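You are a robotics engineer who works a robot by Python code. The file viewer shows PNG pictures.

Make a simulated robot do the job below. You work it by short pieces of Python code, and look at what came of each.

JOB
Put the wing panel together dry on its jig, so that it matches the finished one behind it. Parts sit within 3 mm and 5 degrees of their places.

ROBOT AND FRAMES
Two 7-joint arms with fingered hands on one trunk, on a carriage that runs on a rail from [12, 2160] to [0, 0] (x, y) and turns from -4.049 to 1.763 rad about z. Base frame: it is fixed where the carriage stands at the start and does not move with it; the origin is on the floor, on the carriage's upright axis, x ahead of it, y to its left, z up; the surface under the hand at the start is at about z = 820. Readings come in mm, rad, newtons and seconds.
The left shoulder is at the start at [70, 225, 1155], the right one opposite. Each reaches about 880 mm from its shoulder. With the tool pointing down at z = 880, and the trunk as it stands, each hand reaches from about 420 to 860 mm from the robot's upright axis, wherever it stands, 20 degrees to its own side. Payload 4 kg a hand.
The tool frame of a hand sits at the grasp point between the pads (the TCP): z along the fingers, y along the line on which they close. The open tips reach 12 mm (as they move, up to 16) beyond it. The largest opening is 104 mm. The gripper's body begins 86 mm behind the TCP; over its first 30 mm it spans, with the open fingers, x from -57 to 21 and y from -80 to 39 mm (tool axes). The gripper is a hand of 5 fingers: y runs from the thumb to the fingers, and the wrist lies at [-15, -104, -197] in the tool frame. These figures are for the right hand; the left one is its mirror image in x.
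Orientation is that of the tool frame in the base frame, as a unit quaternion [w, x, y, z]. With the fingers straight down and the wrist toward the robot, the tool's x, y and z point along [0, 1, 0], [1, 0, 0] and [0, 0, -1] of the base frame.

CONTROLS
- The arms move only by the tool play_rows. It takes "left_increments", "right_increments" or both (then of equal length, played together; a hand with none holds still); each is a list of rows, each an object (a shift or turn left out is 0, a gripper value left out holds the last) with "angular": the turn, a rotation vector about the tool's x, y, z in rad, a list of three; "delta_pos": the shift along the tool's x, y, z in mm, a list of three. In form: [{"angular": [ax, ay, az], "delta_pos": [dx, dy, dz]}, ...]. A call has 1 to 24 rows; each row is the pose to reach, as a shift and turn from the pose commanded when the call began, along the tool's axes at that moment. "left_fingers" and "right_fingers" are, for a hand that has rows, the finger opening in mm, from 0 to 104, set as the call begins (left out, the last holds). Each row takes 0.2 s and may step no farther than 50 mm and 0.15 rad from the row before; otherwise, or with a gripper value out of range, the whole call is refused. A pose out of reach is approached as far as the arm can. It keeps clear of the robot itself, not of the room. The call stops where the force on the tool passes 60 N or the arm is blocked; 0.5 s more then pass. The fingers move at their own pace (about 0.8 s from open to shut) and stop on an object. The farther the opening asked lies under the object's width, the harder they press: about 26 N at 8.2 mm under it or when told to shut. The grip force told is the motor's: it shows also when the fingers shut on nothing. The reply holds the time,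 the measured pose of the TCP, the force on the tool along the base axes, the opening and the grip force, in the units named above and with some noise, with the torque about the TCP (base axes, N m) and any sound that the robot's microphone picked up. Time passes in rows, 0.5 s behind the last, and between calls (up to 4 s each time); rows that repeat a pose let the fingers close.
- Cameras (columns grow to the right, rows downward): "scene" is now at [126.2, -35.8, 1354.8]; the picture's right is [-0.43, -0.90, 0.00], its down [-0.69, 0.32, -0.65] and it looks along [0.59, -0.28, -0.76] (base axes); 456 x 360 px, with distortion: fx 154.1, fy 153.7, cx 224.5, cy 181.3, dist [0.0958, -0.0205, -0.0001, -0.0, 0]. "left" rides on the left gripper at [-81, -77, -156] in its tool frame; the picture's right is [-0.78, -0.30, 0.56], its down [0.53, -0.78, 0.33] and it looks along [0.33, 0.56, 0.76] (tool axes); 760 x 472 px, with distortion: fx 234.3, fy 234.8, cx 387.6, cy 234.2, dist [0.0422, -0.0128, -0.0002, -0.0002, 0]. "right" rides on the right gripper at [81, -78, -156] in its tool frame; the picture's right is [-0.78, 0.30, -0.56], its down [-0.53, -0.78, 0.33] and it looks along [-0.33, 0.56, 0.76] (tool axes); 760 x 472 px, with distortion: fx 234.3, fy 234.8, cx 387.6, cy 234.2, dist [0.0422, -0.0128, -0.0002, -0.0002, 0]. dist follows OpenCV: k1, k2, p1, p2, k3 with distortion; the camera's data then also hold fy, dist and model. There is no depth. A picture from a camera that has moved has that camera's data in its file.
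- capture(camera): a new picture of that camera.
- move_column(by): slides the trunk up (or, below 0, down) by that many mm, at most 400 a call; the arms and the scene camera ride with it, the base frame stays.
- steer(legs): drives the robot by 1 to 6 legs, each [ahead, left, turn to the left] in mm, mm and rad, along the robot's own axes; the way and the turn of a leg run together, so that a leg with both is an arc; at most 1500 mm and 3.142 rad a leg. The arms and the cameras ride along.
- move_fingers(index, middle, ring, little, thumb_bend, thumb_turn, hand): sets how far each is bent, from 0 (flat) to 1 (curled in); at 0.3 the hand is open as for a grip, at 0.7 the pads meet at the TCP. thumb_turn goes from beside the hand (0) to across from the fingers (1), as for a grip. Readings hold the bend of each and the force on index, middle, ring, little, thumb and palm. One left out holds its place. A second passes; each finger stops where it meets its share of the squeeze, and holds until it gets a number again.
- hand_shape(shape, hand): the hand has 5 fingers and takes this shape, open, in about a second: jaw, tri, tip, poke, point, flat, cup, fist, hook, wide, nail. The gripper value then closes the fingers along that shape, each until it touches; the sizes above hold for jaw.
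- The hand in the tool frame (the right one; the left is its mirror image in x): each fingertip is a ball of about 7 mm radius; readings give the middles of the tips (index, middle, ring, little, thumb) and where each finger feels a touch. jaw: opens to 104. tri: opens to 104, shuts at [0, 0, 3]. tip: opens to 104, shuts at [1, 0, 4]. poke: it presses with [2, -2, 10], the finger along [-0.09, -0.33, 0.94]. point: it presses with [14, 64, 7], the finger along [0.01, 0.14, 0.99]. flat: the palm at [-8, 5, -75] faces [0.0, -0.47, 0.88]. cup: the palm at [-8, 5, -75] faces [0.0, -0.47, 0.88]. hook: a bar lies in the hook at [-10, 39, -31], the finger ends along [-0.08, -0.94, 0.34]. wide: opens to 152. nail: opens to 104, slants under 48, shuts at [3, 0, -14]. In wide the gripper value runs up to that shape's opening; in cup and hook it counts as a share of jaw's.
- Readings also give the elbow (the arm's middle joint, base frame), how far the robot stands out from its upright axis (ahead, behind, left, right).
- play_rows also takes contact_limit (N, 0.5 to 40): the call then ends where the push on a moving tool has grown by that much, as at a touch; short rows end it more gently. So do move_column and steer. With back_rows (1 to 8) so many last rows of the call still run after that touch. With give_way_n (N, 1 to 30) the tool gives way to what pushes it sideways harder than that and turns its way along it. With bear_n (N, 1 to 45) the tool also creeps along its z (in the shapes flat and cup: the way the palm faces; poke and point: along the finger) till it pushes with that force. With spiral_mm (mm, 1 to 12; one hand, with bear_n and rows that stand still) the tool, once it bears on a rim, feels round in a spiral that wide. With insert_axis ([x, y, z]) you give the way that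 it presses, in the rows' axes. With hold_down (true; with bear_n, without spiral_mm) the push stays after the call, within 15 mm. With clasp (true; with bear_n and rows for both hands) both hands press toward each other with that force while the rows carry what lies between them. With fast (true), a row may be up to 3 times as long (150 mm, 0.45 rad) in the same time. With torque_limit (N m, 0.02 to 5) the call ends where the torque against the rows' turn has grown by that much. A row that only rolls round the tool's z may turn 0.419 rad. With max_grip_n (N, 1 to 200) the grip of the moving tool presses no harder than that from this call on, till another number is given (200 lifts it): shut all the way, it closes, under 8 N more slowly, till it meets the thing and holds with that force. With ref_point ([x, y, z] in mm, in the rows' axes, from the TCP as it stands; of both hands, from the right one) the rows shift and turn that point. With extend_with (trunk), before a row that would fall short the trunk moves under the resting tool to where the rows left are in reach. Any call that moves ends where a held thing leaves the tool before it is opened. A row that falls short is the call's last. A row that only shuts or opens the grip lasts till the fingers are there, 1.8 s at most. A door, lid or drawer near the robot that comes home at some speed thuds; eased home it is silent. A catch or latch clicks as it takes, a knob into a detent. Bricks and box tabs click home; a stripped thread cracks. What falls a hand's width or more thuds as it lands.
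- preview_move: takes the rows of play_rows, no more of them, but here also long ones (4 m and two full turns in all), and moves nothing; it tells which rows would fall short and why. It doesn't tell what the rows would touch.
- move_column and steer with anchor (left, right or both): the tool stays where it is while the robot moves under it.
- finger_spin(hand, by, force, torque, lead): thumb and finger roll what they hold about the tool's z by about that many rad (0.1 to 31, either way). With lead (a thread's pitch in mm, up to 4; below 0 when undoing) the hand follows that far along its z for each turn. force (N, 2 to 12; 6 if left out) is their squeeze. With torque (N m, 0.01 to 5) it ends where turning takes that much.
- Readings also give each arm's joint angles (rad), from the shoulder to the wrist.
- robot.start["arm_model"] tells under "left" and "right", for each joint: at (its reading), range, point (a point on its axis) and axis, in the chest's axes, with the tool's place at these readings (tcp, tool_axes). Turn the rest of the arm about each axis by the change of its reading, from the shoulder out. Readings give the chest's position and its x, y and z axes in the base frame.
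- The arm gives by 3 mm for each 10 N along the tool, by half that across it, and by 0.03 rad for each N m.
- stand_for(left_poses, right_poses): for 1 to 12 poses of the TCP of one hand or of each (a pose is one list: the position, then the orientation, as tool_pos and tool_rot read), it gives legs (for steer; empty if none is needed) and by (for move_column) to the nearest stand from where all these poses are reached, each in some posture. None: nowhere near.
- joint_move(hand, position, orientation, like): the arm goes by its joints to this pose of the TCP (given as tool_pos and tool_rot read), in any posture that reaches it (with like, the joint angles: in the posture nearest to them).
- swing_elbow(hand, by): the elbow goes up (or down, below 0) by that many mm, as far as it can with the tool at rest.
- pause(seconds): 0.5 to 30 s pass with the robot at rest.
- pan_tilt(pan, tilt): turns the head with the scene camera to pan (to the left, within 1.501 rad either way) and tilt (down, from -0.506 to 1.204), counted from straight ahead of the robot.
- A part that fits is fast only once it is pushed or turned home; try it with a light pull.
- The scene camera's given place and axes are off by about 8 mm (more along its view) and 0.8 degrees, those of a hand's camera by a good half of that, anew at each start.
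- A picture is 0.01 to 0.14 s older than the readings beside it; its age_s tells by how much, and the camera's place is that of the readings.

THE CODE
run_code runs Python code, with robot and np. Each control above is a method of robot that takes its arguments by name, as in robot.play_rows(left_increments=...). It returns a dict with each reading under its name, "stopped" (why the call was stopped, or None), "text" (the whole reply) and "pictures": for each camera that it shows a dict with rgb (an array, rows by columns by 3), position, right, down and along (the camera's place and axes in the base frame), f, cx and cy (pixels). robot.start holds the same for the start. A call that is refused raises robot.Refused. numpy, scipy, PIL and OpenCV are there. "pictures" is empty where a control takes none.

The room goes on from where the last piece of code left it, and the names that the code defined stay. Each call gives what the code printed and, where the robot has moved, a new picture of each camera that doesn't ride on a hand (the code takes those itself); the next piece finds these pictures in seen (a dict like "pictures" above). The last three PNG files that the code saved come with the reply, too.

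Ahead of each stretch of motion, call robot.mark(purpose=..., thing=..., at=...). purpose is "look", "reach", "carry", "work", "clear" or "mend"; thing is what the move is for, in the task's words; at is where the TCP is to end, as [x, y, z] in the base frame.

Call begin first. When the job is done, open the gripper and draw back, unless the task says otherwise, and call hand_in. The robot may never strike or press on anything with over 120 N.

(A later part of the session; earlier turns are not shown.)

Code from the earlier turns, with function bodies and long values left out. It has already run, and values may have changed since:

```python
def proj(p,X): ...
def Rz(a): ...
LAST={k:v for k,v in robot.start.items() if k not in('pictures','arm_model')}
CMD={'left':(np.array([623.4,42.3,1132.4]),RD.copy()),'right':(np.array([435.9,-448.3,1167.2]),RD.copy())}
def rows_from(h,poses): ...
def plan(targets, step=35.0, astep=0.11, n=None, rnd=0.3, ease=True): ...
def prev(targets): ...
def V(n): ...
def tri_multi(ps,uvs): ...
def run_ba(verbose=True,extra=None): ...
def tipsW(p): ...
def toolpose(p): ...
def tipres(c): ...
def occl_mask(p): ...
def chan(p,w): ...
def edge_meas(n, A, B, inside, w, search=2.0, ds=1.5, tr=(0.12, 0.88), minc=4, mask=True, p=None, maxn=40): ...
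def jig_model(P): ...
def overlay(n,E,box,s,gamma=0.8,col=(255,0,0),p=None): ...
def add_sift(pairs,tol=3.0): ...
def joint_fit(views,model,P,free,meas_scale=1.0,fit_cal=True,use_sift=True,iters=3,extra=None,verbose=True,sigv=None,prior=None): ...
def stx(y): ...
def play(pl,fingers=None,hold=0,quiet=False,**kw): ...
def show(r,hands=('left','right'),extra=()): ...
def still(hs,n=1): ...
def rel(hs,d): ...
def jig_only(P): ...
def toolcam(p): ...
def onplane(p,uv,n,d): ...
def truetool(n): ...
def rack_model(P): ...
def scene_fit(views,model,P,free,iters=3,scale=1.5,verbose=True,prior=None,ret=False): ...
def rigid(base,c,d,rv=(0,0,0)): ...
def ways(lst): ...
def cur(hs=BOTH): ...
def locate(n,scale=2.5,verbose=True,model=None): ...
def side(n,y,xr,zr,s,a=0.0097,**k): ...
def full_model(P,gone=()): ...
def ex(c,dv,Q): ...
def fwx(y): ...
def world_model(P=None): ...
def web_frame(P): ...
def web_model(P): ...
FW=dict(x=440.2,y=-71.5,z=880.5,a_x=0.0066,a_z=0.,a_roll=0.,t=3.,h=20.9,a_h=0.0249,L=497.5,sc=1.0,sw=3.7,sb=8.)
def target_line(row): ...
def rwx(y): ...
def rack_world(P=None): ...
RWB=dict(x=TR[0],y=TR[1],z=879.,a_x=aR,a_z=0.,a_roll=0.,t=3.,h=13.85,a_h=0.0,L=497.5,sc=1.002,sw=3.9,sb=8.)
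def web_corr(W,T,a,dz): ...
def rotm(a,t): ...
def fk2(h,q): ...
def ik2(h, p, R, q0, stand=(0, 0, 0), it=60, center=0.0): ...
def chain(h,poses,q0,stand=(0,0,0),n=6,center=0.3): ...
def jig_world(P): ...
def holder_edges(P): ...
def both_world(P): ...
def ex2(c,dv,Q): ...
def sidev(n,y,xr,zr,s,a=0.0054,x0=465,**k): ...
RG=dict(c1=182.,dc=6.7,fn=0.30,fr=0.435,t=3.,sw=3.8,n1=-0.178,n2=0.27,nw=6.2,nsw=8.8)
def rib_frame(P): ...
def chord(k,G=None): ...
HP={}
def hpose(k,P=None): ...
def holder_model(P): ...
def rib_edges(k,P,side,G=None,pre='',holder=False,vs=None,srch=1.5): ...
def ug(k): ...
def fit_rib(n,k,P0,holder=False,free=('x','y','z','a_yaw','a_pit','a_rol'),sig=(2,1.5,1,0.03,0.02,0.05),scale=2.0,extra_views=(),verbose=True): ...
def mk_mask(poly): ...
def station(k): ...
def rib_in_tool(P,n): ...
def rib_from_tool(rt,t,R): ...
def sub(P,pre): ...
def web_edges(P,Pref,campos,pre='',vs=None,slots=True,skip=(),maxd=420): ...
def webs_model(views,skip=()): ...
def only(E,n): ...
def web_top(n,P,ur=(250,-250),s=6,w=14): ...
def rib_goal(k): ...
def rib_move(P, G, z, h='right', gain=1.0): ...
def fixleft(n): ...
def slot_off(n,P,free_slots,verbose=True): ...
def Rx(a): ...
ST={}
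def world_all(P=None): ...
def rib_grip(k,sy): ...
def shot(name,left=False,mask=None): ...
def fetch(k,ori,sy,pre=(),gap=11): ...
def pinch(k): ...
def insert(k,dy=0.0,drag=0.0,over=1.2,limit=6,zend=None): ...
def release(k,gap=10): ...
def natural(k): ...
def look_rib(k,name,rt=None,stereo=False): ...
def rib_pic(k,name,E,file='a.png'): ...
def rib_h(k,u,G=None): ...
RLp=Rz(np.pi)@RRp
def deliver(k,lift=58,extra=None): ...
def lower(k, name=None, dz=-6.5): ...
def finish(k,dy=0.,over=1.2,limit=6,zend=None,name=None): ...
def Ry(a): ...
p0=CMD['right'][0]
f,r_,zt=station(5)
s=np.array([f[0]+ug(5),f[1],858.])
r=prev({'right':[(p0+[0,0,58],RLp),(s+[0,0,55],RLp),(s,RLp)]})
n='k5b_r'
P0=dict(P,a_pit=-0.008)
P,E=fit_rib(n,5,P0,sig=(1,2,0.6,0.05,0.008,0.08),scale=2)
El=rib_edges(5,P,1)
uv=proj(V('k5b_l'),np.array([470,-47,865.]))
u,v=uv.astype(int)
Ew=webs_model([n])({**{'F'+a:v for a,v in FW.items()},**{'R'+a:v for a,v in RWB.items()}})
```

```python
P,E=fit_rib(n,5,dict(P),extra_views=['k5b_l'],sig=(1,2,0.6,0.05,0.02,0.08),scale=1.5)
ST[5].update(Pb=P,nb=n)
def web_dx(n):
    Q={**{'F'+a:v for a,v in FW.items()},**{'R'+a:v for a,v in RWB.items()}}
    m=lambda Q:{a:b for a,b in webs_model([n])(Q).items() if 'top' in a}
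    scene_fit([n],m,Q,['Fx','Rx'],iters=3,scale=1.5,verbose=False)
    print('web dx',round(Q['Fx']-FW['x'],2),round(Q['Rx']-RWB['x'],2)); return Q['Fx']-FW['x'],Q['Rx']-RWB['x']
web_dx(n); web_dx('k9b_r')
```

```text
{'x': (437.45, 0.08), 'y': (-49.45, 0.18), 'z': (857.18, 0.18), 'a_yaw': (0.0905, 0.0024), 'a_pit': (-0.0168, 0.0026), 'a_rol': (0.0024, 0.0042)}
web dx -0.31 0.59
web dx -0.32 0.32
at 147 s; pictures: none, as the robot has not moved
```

```python
def look_rib(k,name,rt=None,stereo=None):
    n=shot(name,True); P0=rib_from_tool(ST[k]['rt'] if rt is None else rt,*truetool(n))
    if stereo is None: stereo=k<=5
    if rt is None and LAST['right_shape']=='tri':
        ft=np.array(LAST['right_fingertips']); a=0.65*(ft[1,1]-ft[0,1]-0.5)/18
        P0['a_yaw']+=a; P0['y']-=a*ug(k)
    print('pred',{a:round(float(b),3) for a,b in P0.items()})
    P,E=fit_rib(n,k,P0,extra_views=[name+'_l'] if stereo else [],sig=(1,2,0.6,0.05,0.012,0.08),scale=3)
    ST[k].update(Pb=P,nb=n); G,zt=rib_goal(k)
    print('rib ',{a:round(float(b),3) for a,b in P.items()}); print('goal',{a:round(float(b),3) for a,b in G.items()},'web top',round(zt,1))
    return {a:b for a,b in E.items() if a.startswith(n)}
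def rib_pic2(k,name,E):
    rib_pic(k,name,E); n=name+'_l'; f,r_,zt=station(k); u,v=proj(V(n),f+[25,0,20]).astype(int)
    overlay(n,rib_edges(k,ST[k]['Pb'],1),(max(u-90,0),max(u-90,0)+180,max(v-50,0),max(v-50,0)+100),7,gamma=0.7).save('b.png')
E=lower(5); web_dx('k5m_r'); rib_pic2(5,'k5m',E)
```

```text
t 148.6 stopped: None
  right [460.3, -46.9, 874.1] cmd [459.9 -46.8 873.9] rot [0.001 0.    0.   ] F [-0.2, 1.1, -0.1] T [0.01, 0.02, -0.02] gap 0.0 grip 8.2 ff [4.0, 3.3, 0.0, 0.1, 7.3, 0.0]
  * right_touch [[9.0, 0.0, 4.2], [-9.0, 2.5, 3.0], None, None, [0.4, -2.2, 3.3]]
k5m left cam in tool [ -80.7  -78.2 -155.1] cam-cmd [ -80.9  -79.7 -155.5] [0.6784 0.677  2.5084]
k5m right cam in tool [  81.   -77.9 -155.7] cam-cmd [  81.5  -77.8 -155.9] [ 0.6729 -0.6698 -2.5071]
k5m_r dv [ 0.5 -0.1  0.4] [ 2.  -2.4  1.6] tool [458.92 -47.08 874.16] -cmd [-1.   -0.28  0.25] [ 0.0013  0.0041 -0.0005] edges 31 med 0.2
pred {'x': 439.343, 'y': -46.185, 'z': 850.485, 'a_yaw': -0.014, 'a_pit': 0.002, 'a_rol': 0.001}
{'x': (439.33, 0.09), 'y': (-46.12, 0.18), 'z': (850.69, 0.17), 'a_yaw': (-0.0141, 0.0024), 'a_pit': (0.0011, 0.0025), 'a_rol': (0.001, 0.0041)}
rib  {'x': 439.327, 'y': -46.116, 'z': 850.692, 'a_yaw': -0.014, 'a_pit': 0.001, 'a_rol': 0.001}
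goal {'x': 439.104, 'y': -46.581, 'z': 834.689, 'a_yaw': -0.01, 'a_pit': 0.0, 'a_rol': 0.0} web top 856.2
web dx -0.4 0.49
at 149 s; pictures: scene, a.png, b.png
```

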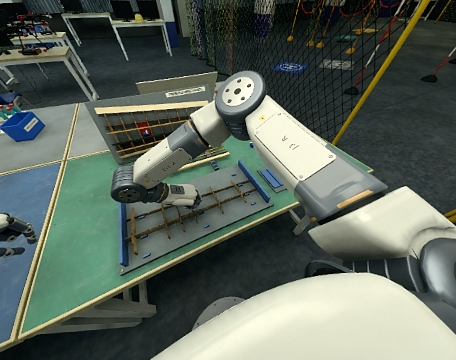

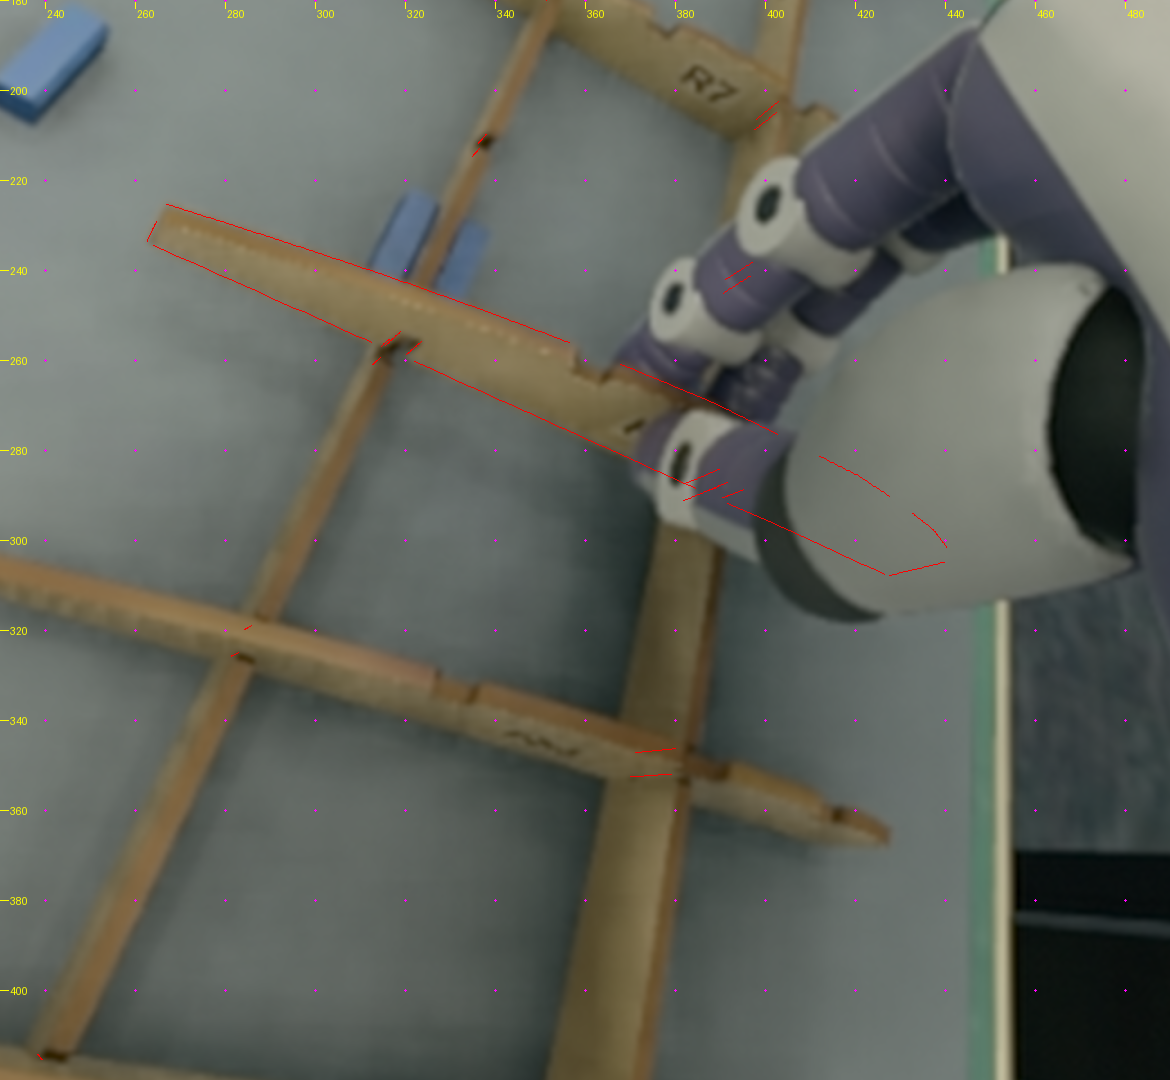

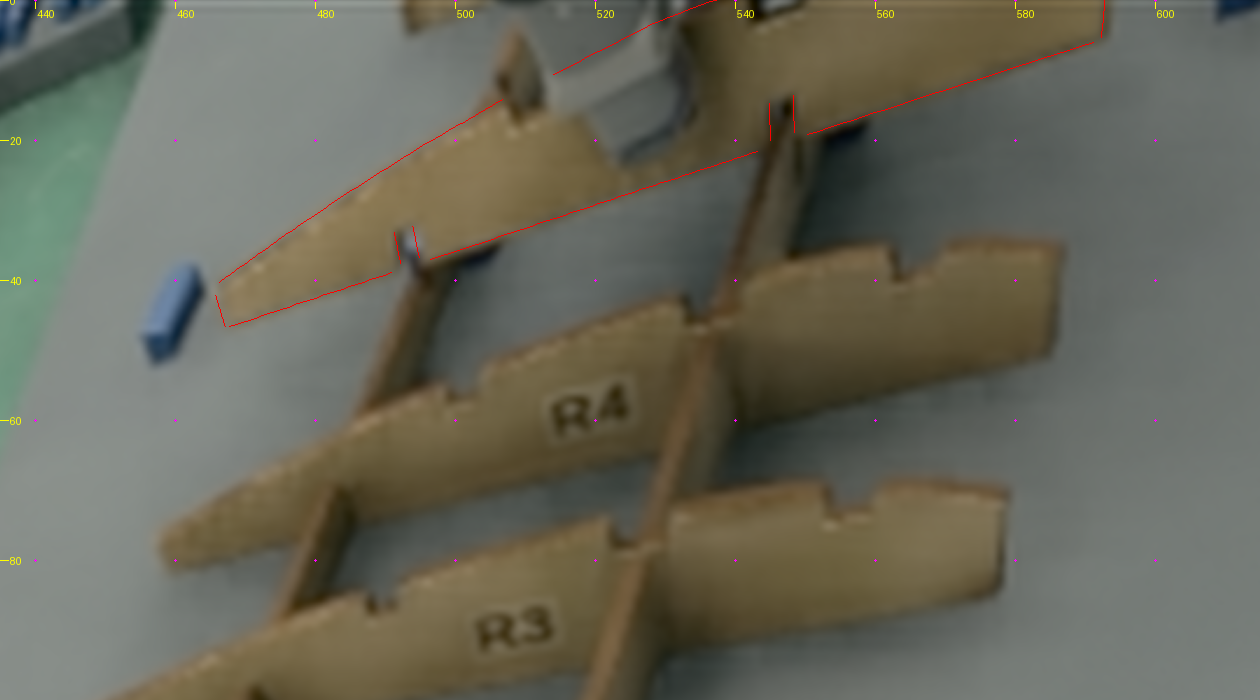

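```python
E=finish(5); rib_pic2(5,'k5c',E)
```

```text
shift [-0.2 -0.4 -0.5]
t 150.1 stopped: None
  right [460.1, -46.4, 858.5] cmd [459.7 -47.2 856.7] rot [-0.003 -0.003 -0.004] F [-0.1, -1.2, 2.7] T [0.0, 0.0, 0.0] gap 0.0 grip 7.0 ff [3.9, 3.4, 0.1, 0.1, 7.1, 0.0]
  * right_touch [[8.9, 0.0, 3.4], [-9.2, 1.3, 2.9], None, None, [0.2, -1.7, 3.3]]
k5c left cam in tool [ -80.7  -78.3 -155.2] cam-cmd [ -81.2  -80.1 -155.8] [0.6791 0.6773 2.5081]
k5c right cam in tool [  81.8  -77.3 -154.7] cam-cmd [  82.   -77.9 -156.7] [ 0.6746 -0.6726 -2.5123]
k5c_r dv [0.5 0.4 0. ] [ 1.  -1.8  1.5] tool [459.14 -46.76 857.77] -cmd [-0.58  0.44  1.09] [-0.0019  0.0018 -0.005 ] edges 30 med 0.16
pred {'x': 439.579, 'y': -45.846, 'z': 834.276, 'a_yaw': -0.014, 'a_pit': 0.002, 'a_rol': 0.003}
{'x': (439.52, 0.08), 'y': (-46.15, 0.18), 'z': (834.46, 0.17), 'a_yaw': (-0.0128, 0.0024), 'a_pit': (0.0025, 0.0025), 'a_rol': (0.0123, 0.0042)}
rib  {'x': 439.517, 'y': -46.155, 'z': 834.457, 'a_yaw': -0.013, 'a_pit': 0.003, 'a_rol': 0.012}
goal {'x': 439.104, 'y': -46.581, 'z': 834.689, 'a_yaw': -0.01, 'a_pit': 0.0, 'a_rol': 0.0} web top 856.2
at 150 s; pictures: scene, a.png, b.png
```

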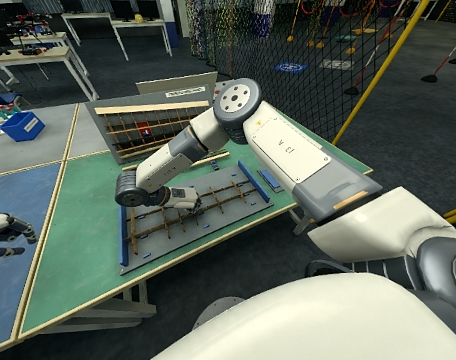

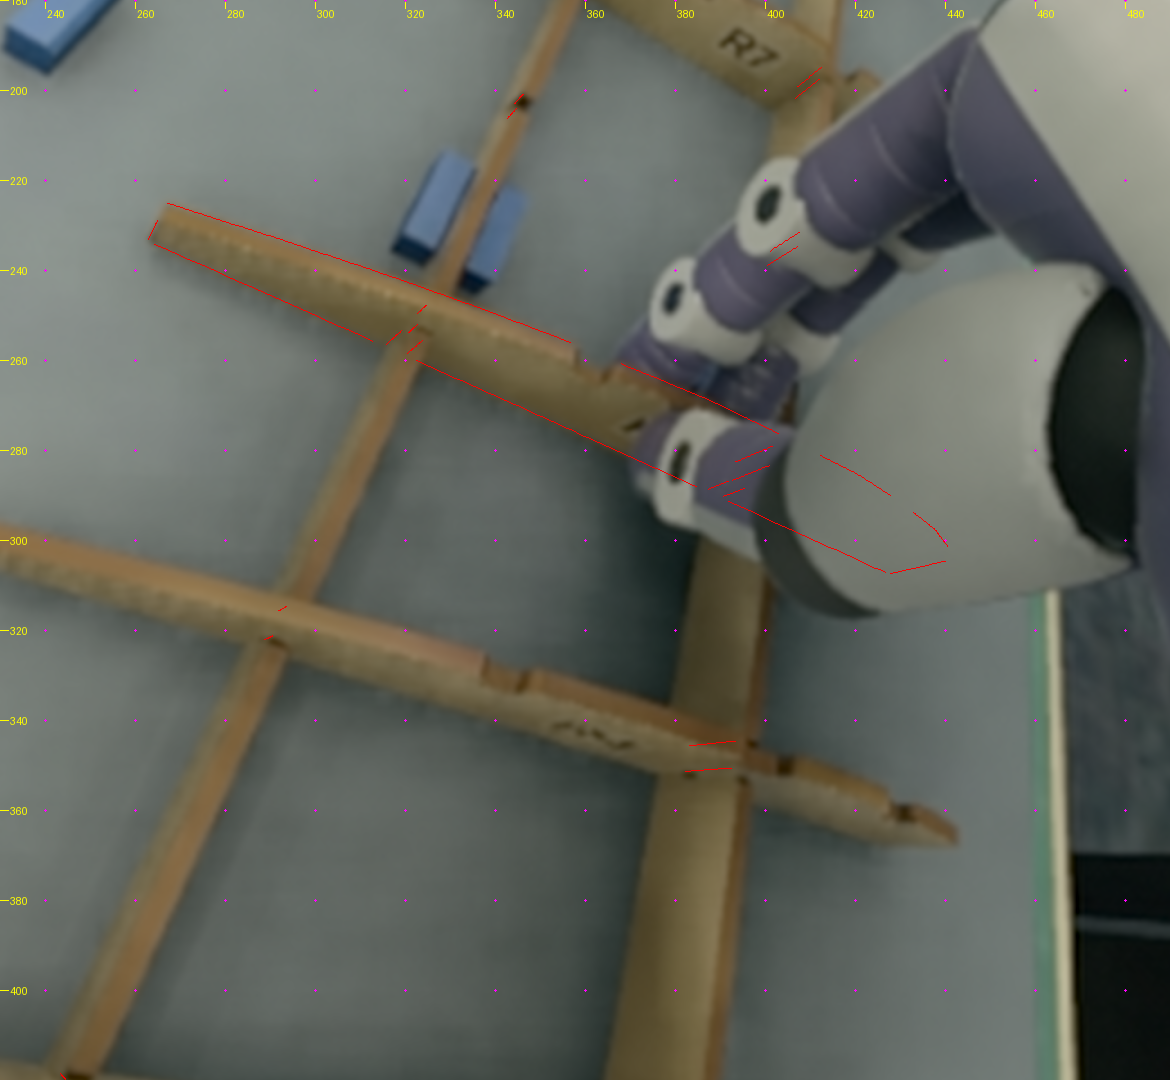

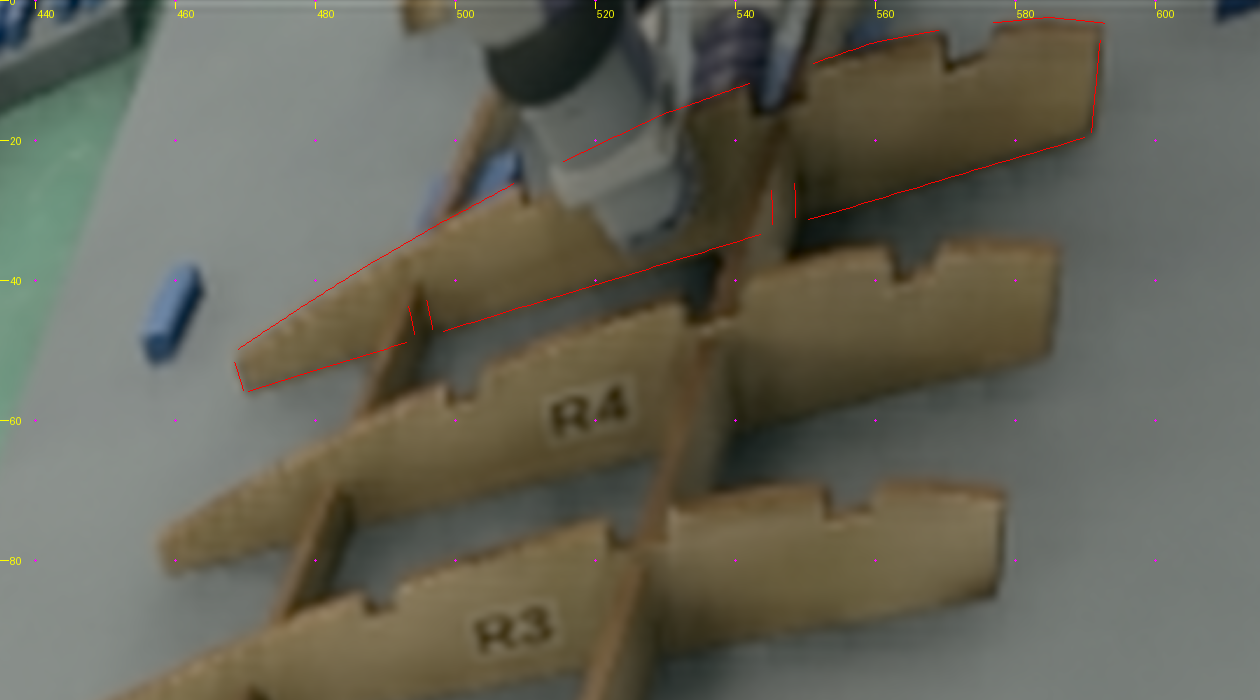

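```python
f,r_,zt=station(2); s=np.array([f[0]+ug(2),f[1],861.5]); p=CMD['right'][0]
for pit in(0,-0.15,-0.3):
  for yw in(0,-0.1):
    R=Rz(yw)@Ry(pit)@RLp; print(pit,yw,robot.preview_move(right_increments=rows_from('right',[(p+[0,0,55],R),(s+[0,0,55],R),(s+[0,0,25],R),(s,R)]))['text'].split('\n')[0])
pre=release(5); fetch(8,RLp,-1,pre); E=pinch(8); print(LAST['right_joint angles'])
overlay('k8a_r',E,(200,500,150,400),4.5,gamma=0.7).save('a.png')
```

```text
0 0 right hand would fall short: row 2, 3, 4 (row 2: the arm would meet the robot's body; short by 8.0 mm and 0.0 rad; no clear posture reaches the last pose from here; it does with the tool turned by [0.262, 0.0, 0.0] rad about the base axes; with extend_with the robot looks for a place from which the rows are in reach)
0 -0.1 right hand would fall short: row 2, 3, 4 (row 2: the arm would meet the robot's body; short by 12.0 mm and 0.0 rad; no clear posture reaches the last pose from here; it does with the tool turned by [0.262, -0.035, 0.0] rad about the base axes; with extend_with the robot looks for a place from which the rows are in reach)
-0.15 0 right hand would fall short: row 3 (row 3: the arm would meet the robot's body; short by 19.0 mm and 0.0 rad; the last pose is in reach with the trunk moved by -50.0 mm; with extend_with the robot looks for a place from which the rows are in reach)
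-0.15 -0.1 right hand would fall short: row 2, 3, 4 (row 2: the arm would meet the robot's body; short by 9.0 mm and 0.0 rad; no clear posture reaches the last pose from here; it does with the tool turned by [0.262, -0.035, 0.035] rad about the base axes; with extend_with the robot looks for a place from which the rows are in reach)
-0.3 0 every row is in reach
-0.3 -0.1 right hand would fall short: row 2, 3, 4 (row 2: the arm would meet the robot's body; short by 11.0 mm and 0.0 rad; no clear posture reaches the last pose from here; it does with the tool turned by [0.244, -0.035, 0.07] rad about the base axes; with extend_with the robot looks for a place from which the rows are in reach)
t 157.6 stopped: None
  right [456.1, -700.7, 850.0] cmd [ 456.7 -699.8  849.3] rot [-0.004 -0.    -0.005] F [-0.3, 0.1, 1.8] T [0.03, -0.02, -0.01] gap 11.6 grip 0.0 ff [0.0, 0.0, 0.0, 0.1, 0.8, 0.0]
  * right_touch [None, None, None, None, [3.8, -18.1, 12.5]]
t 158.7 stopped: None
  right [456.0, -700.2, 849.6] cmd [ 456.7 -699.8  849.3] rot [-0.004  0.002 -0.005] F [-0.1, 1.1, -0.4] T [0.02, 0.0, 0.03] gap 2.1 grip 7.6 ff [3.4, 3.1, 0.1, 0.0, 6.6, 0.0]
  * left_mean force [-0.09, 0.21, -0.01]
  * right_mean force [-0.07, -0.13, 0.8]
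  * right_touch [[9.4, 0.9, 3.0], [-8.9, 1.5, 3.2], None, None, [0.2, -0.8, 2.3]]
k8a right cam in tool [  80.   -77.4 -155.9] cam-cmd [  80.   -77.2 -155.7] [ 0.6794 -0.6755 -2.5083]
k8a_r dv [-1.4  0.2  0.8] [ 1.7 -3.9  1.5] tool [ 454.52 -700.94  848.69] -cmd [-2.19 -1.14 -0.62] [-0.0057  0.0072 -0.0047] edges 18 med 0.08
{'x': (437.02, 0.12), 'y': (-700.36, 0.42), 'z': (829.14, 0.3), 'a_yaw': (-0.0138, 0.0044), 'a_pit': (0.0002, 0.003), 'a_rol': (-0.0022, 0.0163)}
in tool [-17.4  -2.1  19.6]
[1.77, 1.398, -2.169, 1.421, -2.239, 1.281, -1.302]
at 159 s; pictures: scene, a.png
```

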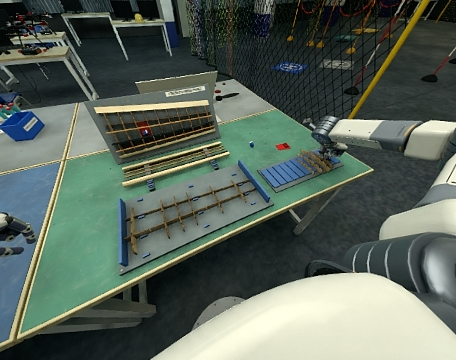

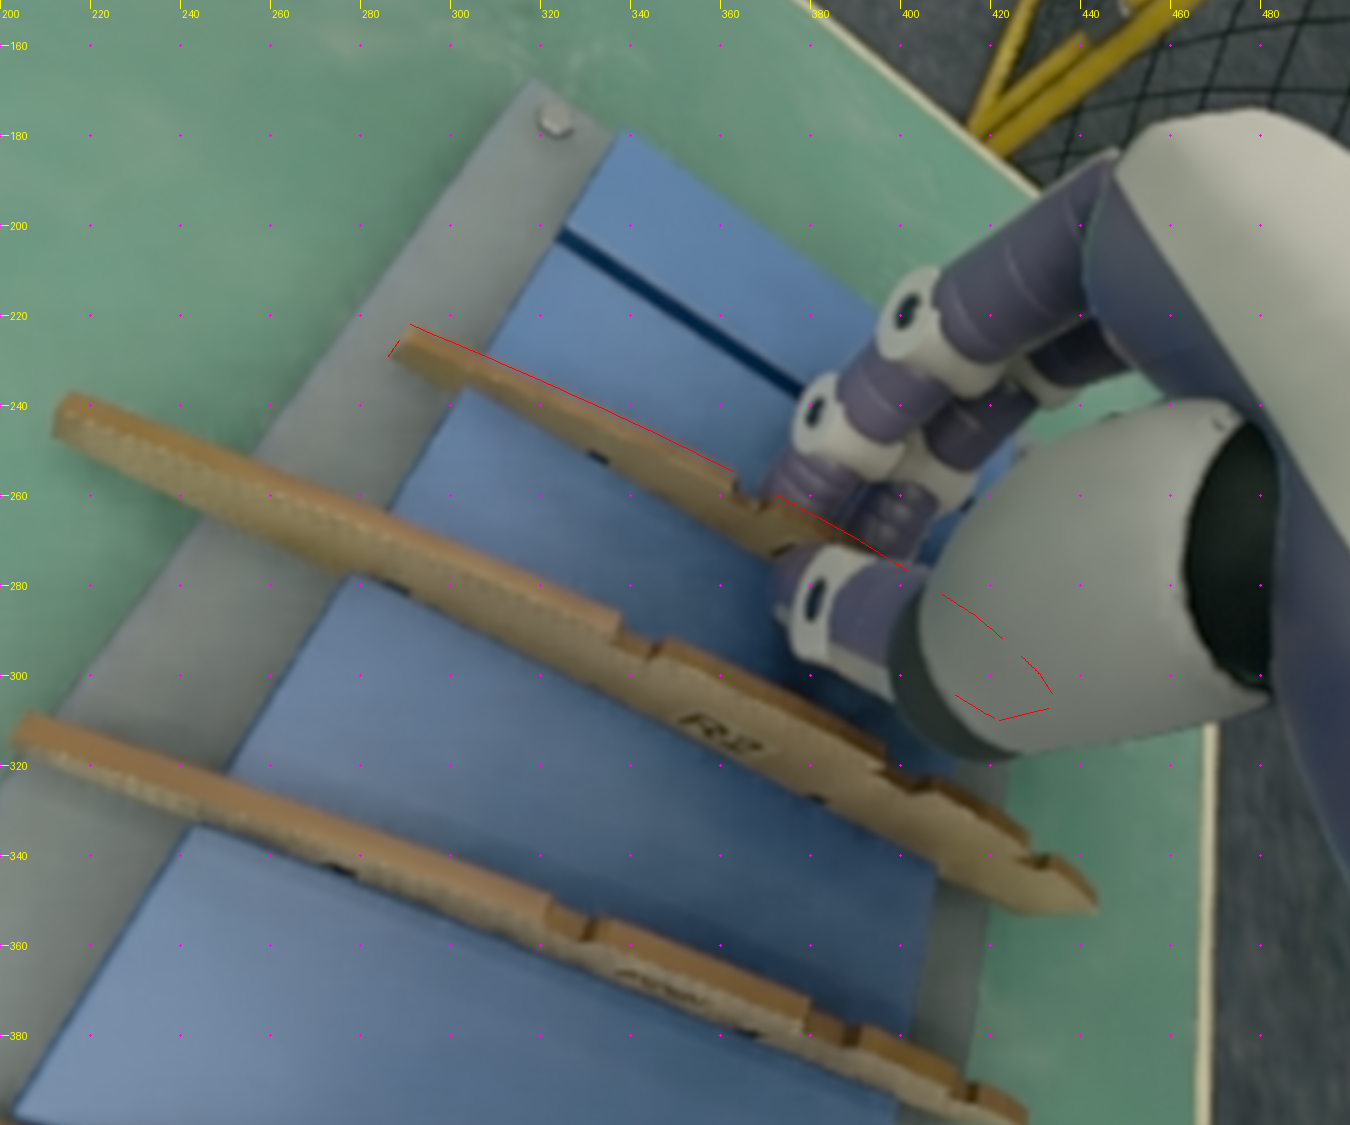

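```python
def deliver(k,lift=58,off=(-1.0,-0.4,0.0),dzh=2.5):
    G,zt=rib_goal(k); p0,R0_=CMD['right']; ST[k]['rt']=natural(k); P1=rib_from_tool(ST[k]['rt'],p0+np.array(off),R0_)
    hov,Rh=rib_move(P1,G,zt+dzh)
    wp=[(p0+[0,0,lift],R0_),(np.array([hov[0],hov[1],p0[2]+lift+3]),Rh),(hov+[0,0,7],Rh)]
    pl=plan({'right':wp},step=42,rnd=0.4)['right']+[(hov+[0,0,z],Rh) for z in(4,2,0)]
    r=play({'right':pl}); assert not r['stopped']
    return look_rib(k,f'k{k}b')
E=deliver(8); web_dx('k8b_r'); rib_pic(8,'k8b',E); print(LAST['right_fingertips'])
```

```text
t 163.5 stopped: None
  right [456.1, -197.7, 874.7] cmd [ 456.8 -197.   874.6] rot [ 0.004 -0.002 -0.001] F [-0.8, 0.2, -1.1] T [-0.02, -0.03, -0.02] gap 1.7 grip 8.4 ff [3.3, 3.2, 0.1, 0.0, 6.5, 0.0]
  * right_touch [[9.2, 0.7, 3.1], [-9.2, 0.9, 3.4], None, None, [0.0, -1.4, 3.3]]
k8b left cam in tool [ -80.   -79.1 -154.6] cam-cmd [ -81.   -79.9 -155.6] [0.6785 0.6771 2.5084]
k8b right cam in tool [  82.8  -79.3 -156.3] cam-cmd [  81.8  -77.9 -156.8] [ 0.6699 -0.6687 -2.5065]
k8b_r dv [0.8 0.5 1.3] [ 2.5 -2.5  2. ] tool [ 455.59 -197.18  874.83] -cmd [-1.26 -0.23  0.19] [0.0027 0.0034 0.0013] edges 22 med 0.13
pred {'x': 438.037, 'y': -197.155, 'z': 855.224, 'a_yaw': 0.03, 'a_pit': -0.003, 'a_rol': -0.003}
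{'x': (438.61, 0.19), 'y': (-196.75, 0.46), 'z': (855.44, 0.81), 'a_yaw': (0.0161, 0.0097), 'a_pit': (0.0057, 0.0169), 'a_rol': (-0.004, 0.0062)}
rib  {'x': 438.608, 'y': -196.746, 'z': 855.439, 'a_yaw': 0.016, 'a_pit': 0.006, 'a_rol': -0.004}
goal {'x': 438.36, 'y': -196.579, 'z': 834.689, 'a_yaw': -0.011, 'a_pit': 0.0, 'a_rol': 0.0} web top 852.5
web dx -0.37 0.53
[[9.0, 5.5, 3.0], [-9.1, 7.1, 2.4], [-25.4, -4.7, -65.6], [-37.2, -5.7, -70.4], [-0.1, -7.3, 2.4]]
at 164 s; pictures: scene, a.png
```

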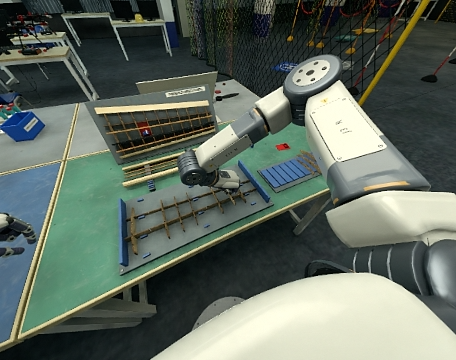

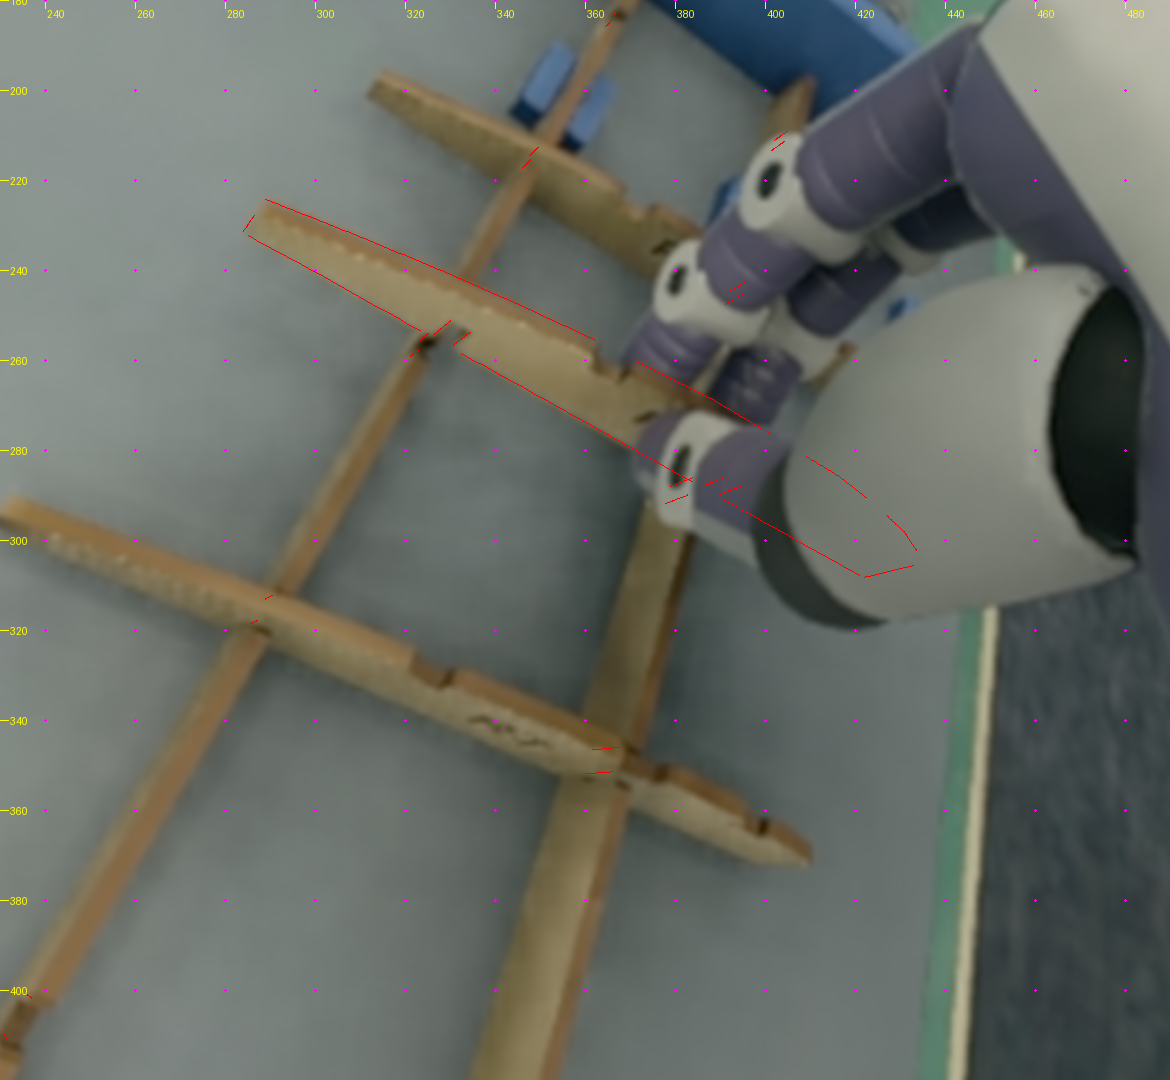

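```python
def rib_goal(k):
    f,r_,zt=station(k); d=r_-f; ur=np.linalg.norm(d); ex_=(ur-RG['fr']*chord(k))/2
    return dict(x=f[0]+np.clip(ex_,-0.5,0.5)+0.2,y=f[1]+0.2,z=f[2],a_yaw=d[1]/d[0],a_pit=0.,a_rol=0.),zt
E=lower(8); rib_pic(8,'k8m',E)
```

```text
t 164.7 stopped: None
  right [456.4, -200.2, 864.7] cmd [ 456.9 -197.   865.1] rot [ 0.002  0.003 -0.004] F [-0.5, -0.8, 0.0] T [0.04, -0.01, -0.03] gap 1.7 grip 7.9 ff [3.4, 3.1, 0.0, 0.0, 6.5, 0.1]
  * right_touch [[8.7, 1.5, 3.2], [-9.6, 1.0, 2.6], None, None, [-1.0, -1.8, 2.5]]
k8m left cam in tool [ -80.1  -79.  -154.6] cam-cmd [ -80.9  -79.8 -155.6] [0.6785 0.6771 2.5083]
k8m right cam in tool [  80.6  -79.6 -154.9] cam-cmd [  81.   -75.8 -154.2] [ 0.6778 -0.6653 -2.5069]
k8m_r dv [-0.6 -0.6 -0.8] [ 1.6 -3.3  2.2] tool [ 456.02 -198.46  864.43] -cmd [-0.88 -1.46 -0.65] [ 0.0027  0.009  -0.0021] edges 20 med 0.16
pred {'x': 438.84, 'y': -197.59, 'z': 845.224, 'a_yaw': -0.014, 'a_pit': -0.006, 'a_rol': 0.0}
{'x': (438.84, 0.12), 'y': (-197.56, 0.32), 'z': (845.29, 0.53), 'a_yaw': (-0.0141, 0.0059), 'a_pit': (-0.0045, 0.0095), 'a_rol': (0.0026, 0.0062)}
rib  {'x': 438.842, 'y': -197.562, 'z': 845.288, 'a_yaw': -0.014, 'a_pit': -0.004, 'a_rol': 0.003}
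goal {'x': 438.56, 'y': -196.379, 'z': 834.689, 'a_yaw': -0.011, 'a_pit': 0.0, 'a_rol': 0.0} web top 852.5
at 165 s; pictures: scene, a.png
```

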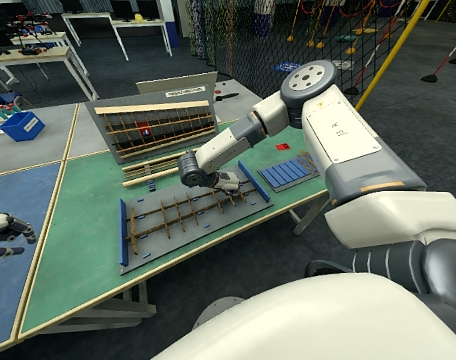

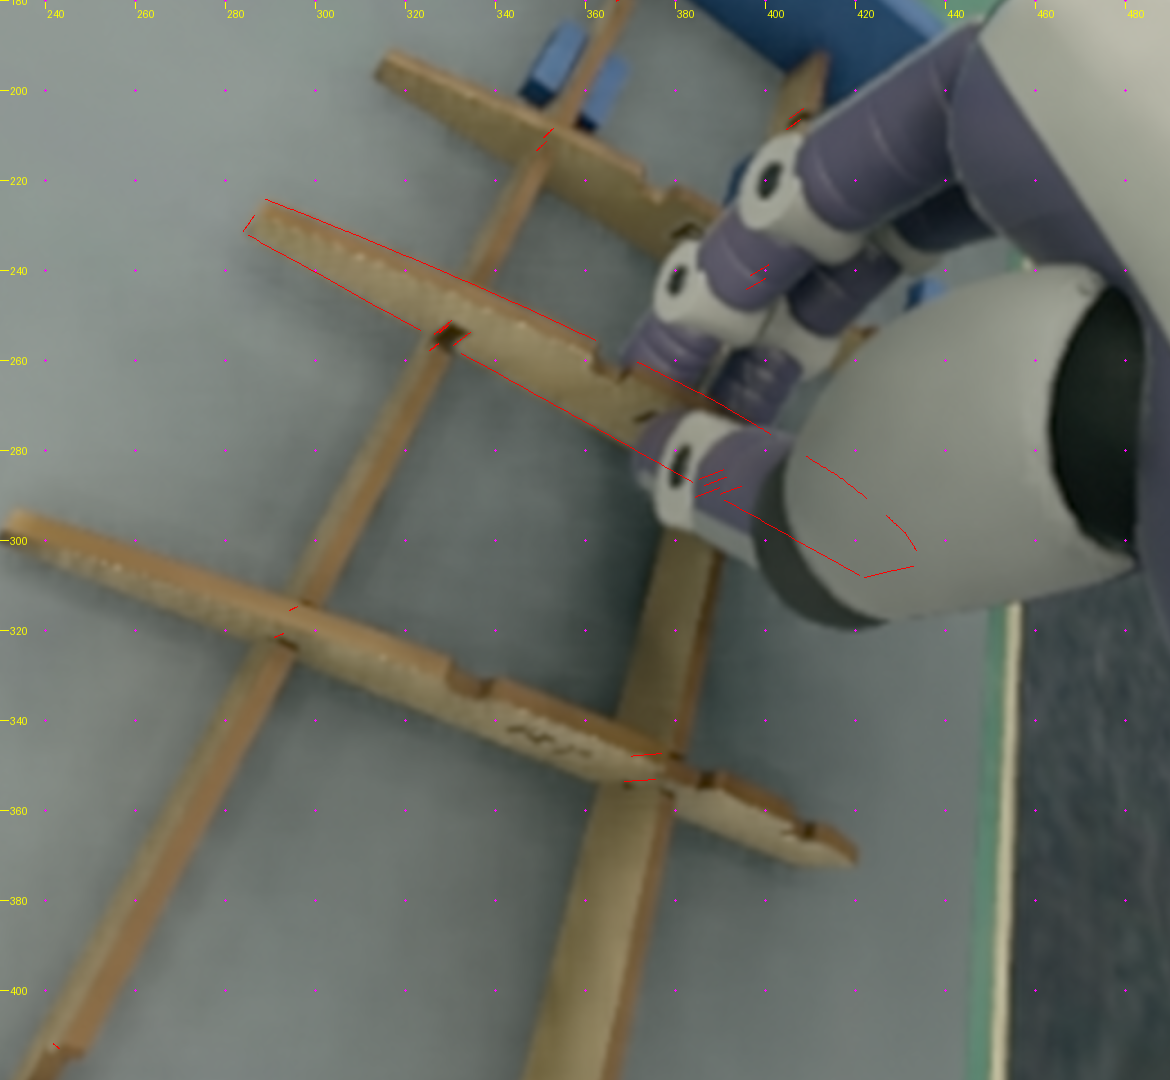

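```python
E=finish(8,dy=0.1); rib_pic(8,'k8c',E)
```

```text
shift [-0.4  1.3 -0.4]
t 165.9 stopped: None
  right [456.2, -197.0, 853.5] cmd [ 456.5 -195.7  853.4] rot [-0.003 -0.002  0.005] F [0.1, -0.4, 2.7] T [-0.01, 0.01, -0.01] gap 1.8 grip 7.9 ff [3.9, 3.6, 0.0, 0.0, 7.1, 0.0]
  * right_touch [[9.6, 0.8, 2.7], [-7.6, 1.5, 2.9], None, None, [-0.5, -2.2, 2.6]]
k8c left cam in tool [ -80.2  -79.  -154.5] cam-cmd [ -81.2  -80.2 -155.7] [0.679  0.6777 2.5081]
k8c right cam in tool [  82.6  -78.  -156.4] cam-cmd [  81.5  -77.5 -156.4] [ 0.6679 -0.6795 -2.5029]
k8c_r dv [-0.2  0.5  0.5] [ 3.8 -4.6  1.9] tool [ 456.16 -196.95  853.85] -cmd [-0.36 -1.23  0.49] [-0.0046  0.0036  0.0035] edges 20 med 0.16
pred {'x': 439.171, 'y': -196.285, 'z': 834.54, 'a_yaw': -0.006, 'a_pit': 0.005, 'a_rol': 0.007}
{'x': (438.96, 0.1), 'y': (-196.58, 0.36), 'z': (834.47, 0.6), 'a_yaw': (-0.0312, 0.0107), 'a_pit': (-0.0383, 0.0182), 'a_rol': (0.0011, 0.0059)}
rib  {'x': 438.961, 'y': -196.58, 'z': 834.473, 'a_yaw': -0.031, 'a_pit': -0.038, 'a_rol': 0.001}
goal {'x': 438.56, 'y': -196.379, 'z': 834.689, 'a_yaw': -0.011, 'a_pit': 0.0, 'a_rol': 0.0} web top 852.5
at 166 s; pictures: scene, a.png
```

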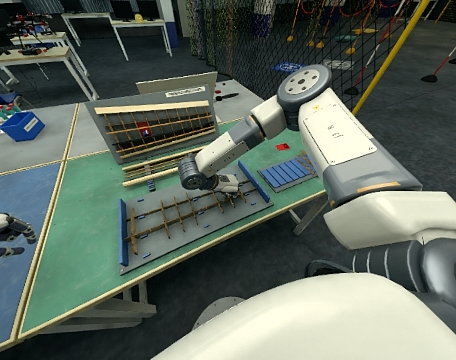

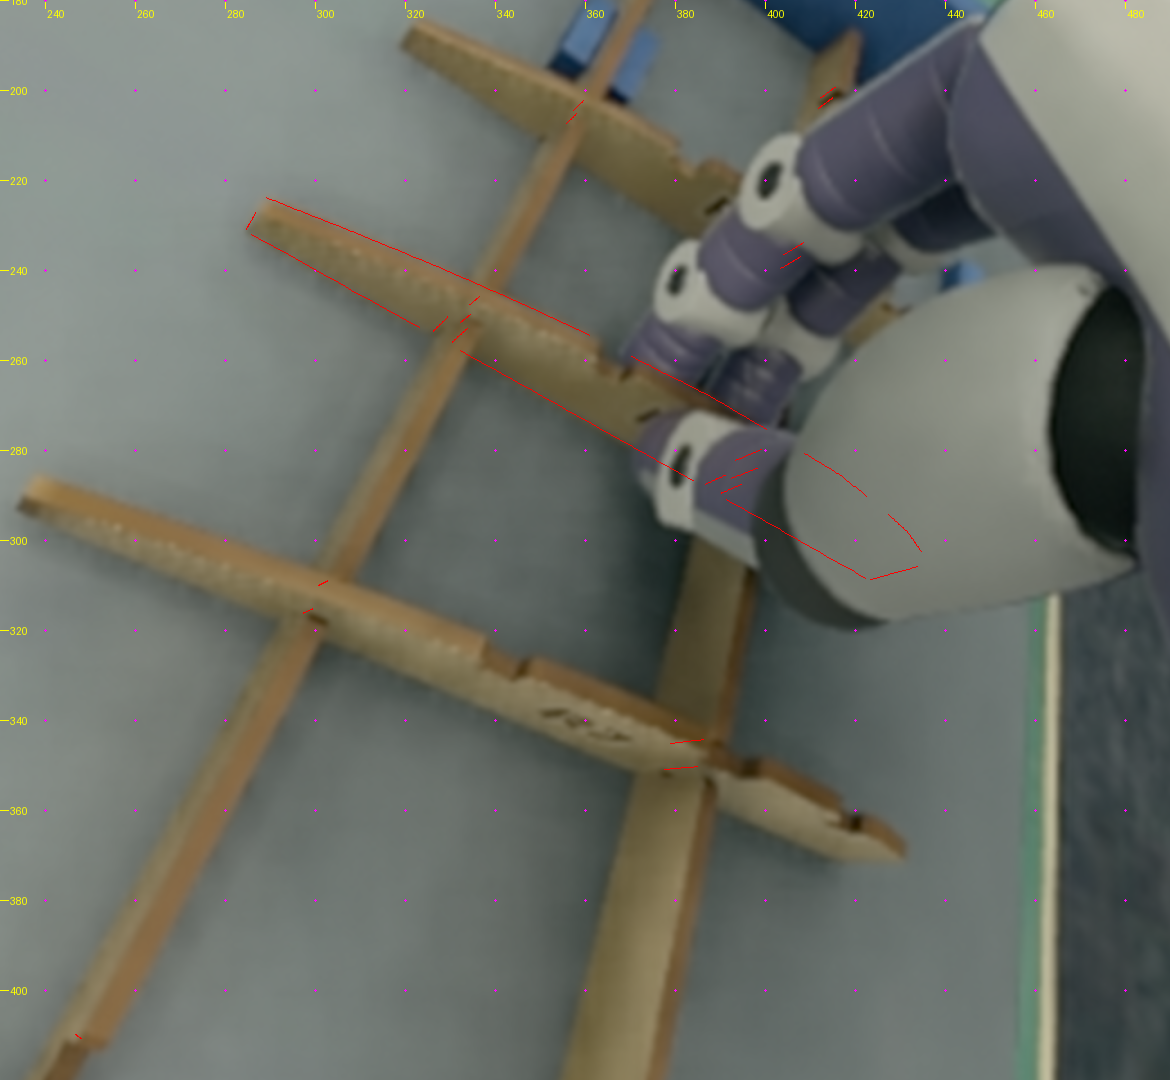

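```python
f,r_,zt=station(2); s=np.array([f[0]+ug(2),f[1],861.5]); p=CMD['right'][0]
for dy in(60,100,130):
  for yw in(0.1,-0.12):
    R=Rz(yw)@RLp; s2=s-[0,dy,0]; print(dy,yw,robot.preview_move(right_increments=rows_from('right',[(p+[0,0,55],R),(s2+[0,0,55],R),(s2+[0,0,25],R),(s2,R)]))['text'].split('\n')[0])
HP['x2']+=0.8
pre=release(8); fetch(2,RLp,-1,pre); HP['x2']-=0.8; E=pinch(2); print(LAST['right_joint angles'])
overlay('k2a_r',E,(200,500,150,400),4.5,gamma=0.7).save('a.png')
```

```text
60 0.1 every row is in reach
60 -0.12 every row is in reach
100 0.1 every row is in reach
100 -0.12 every row is in reach
130 0.1 every row is in reach
130 -0.12 every row is in reach
t 172.0 stopped: None
  right [463.7, -667.1, 855.2] cmd [ 462.4 -665.8  855.9] rot [ 0.004  0.002 -0.001] F [0.3, -0.5, -0.4] T [-0.03, 0.0, 0.02] gap 12.8 grip 0.1 ff [0.0, 0.0, 0.1, 0.0, 0.1, 0.0]
t 173.7 stopped: None
  right [463.8, -667.1, 855.1] cmd [ 462.4 -665.8  855.9] rot [ 0.004  0.002 -0.001] F [-0.4, 0.4, 0.0] T [-0.02, -0.02, 0.04] gap 0.7 grip 8.2 ff [3.1, 4.0, 0.0, 0.1, 6.8, 0.0]
  * left_mean force [0.23, -0.24, 0.15]
  * right_mean force [0.02, -0.14, 0.18]
  * right_touch [[9.3, 0.9, 3.1], [-8.8, 1.2, 4.5], None, None, [-0.4, -2.4, 2.5]]
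k2a right cam in tool [  80.6  -79.  -156.5] cam-cmd [  82.3  -77.1 -155.8] [ 0.6734 -0.6635 -2.5069]
k2a_r dv [0.2 0.3 0.3] [-0.1 -4.4  0.1] tool [ 462.   -666.21  855.82] -cmd [-0.43 -0.38 -0.05] [ 0.002   0.006  -0.0011] edges 20 med 0.1
{'x': (437.05, 0.11), 'y': (-665.76, 0.11), 'z': (829.15, 0.29), 'a_yaw': (-0.0167, 0.002), 'a_pit': (0.0002, 0.003), 'a_rol': (0.036, 0.0054)}
in tool [-24.8  -2.4  26.7]
[1.824, 1.375, -2.217, 1.501, -2.229, 1.344, -1.236]
at 174 s; pictures: scene, a.png
```

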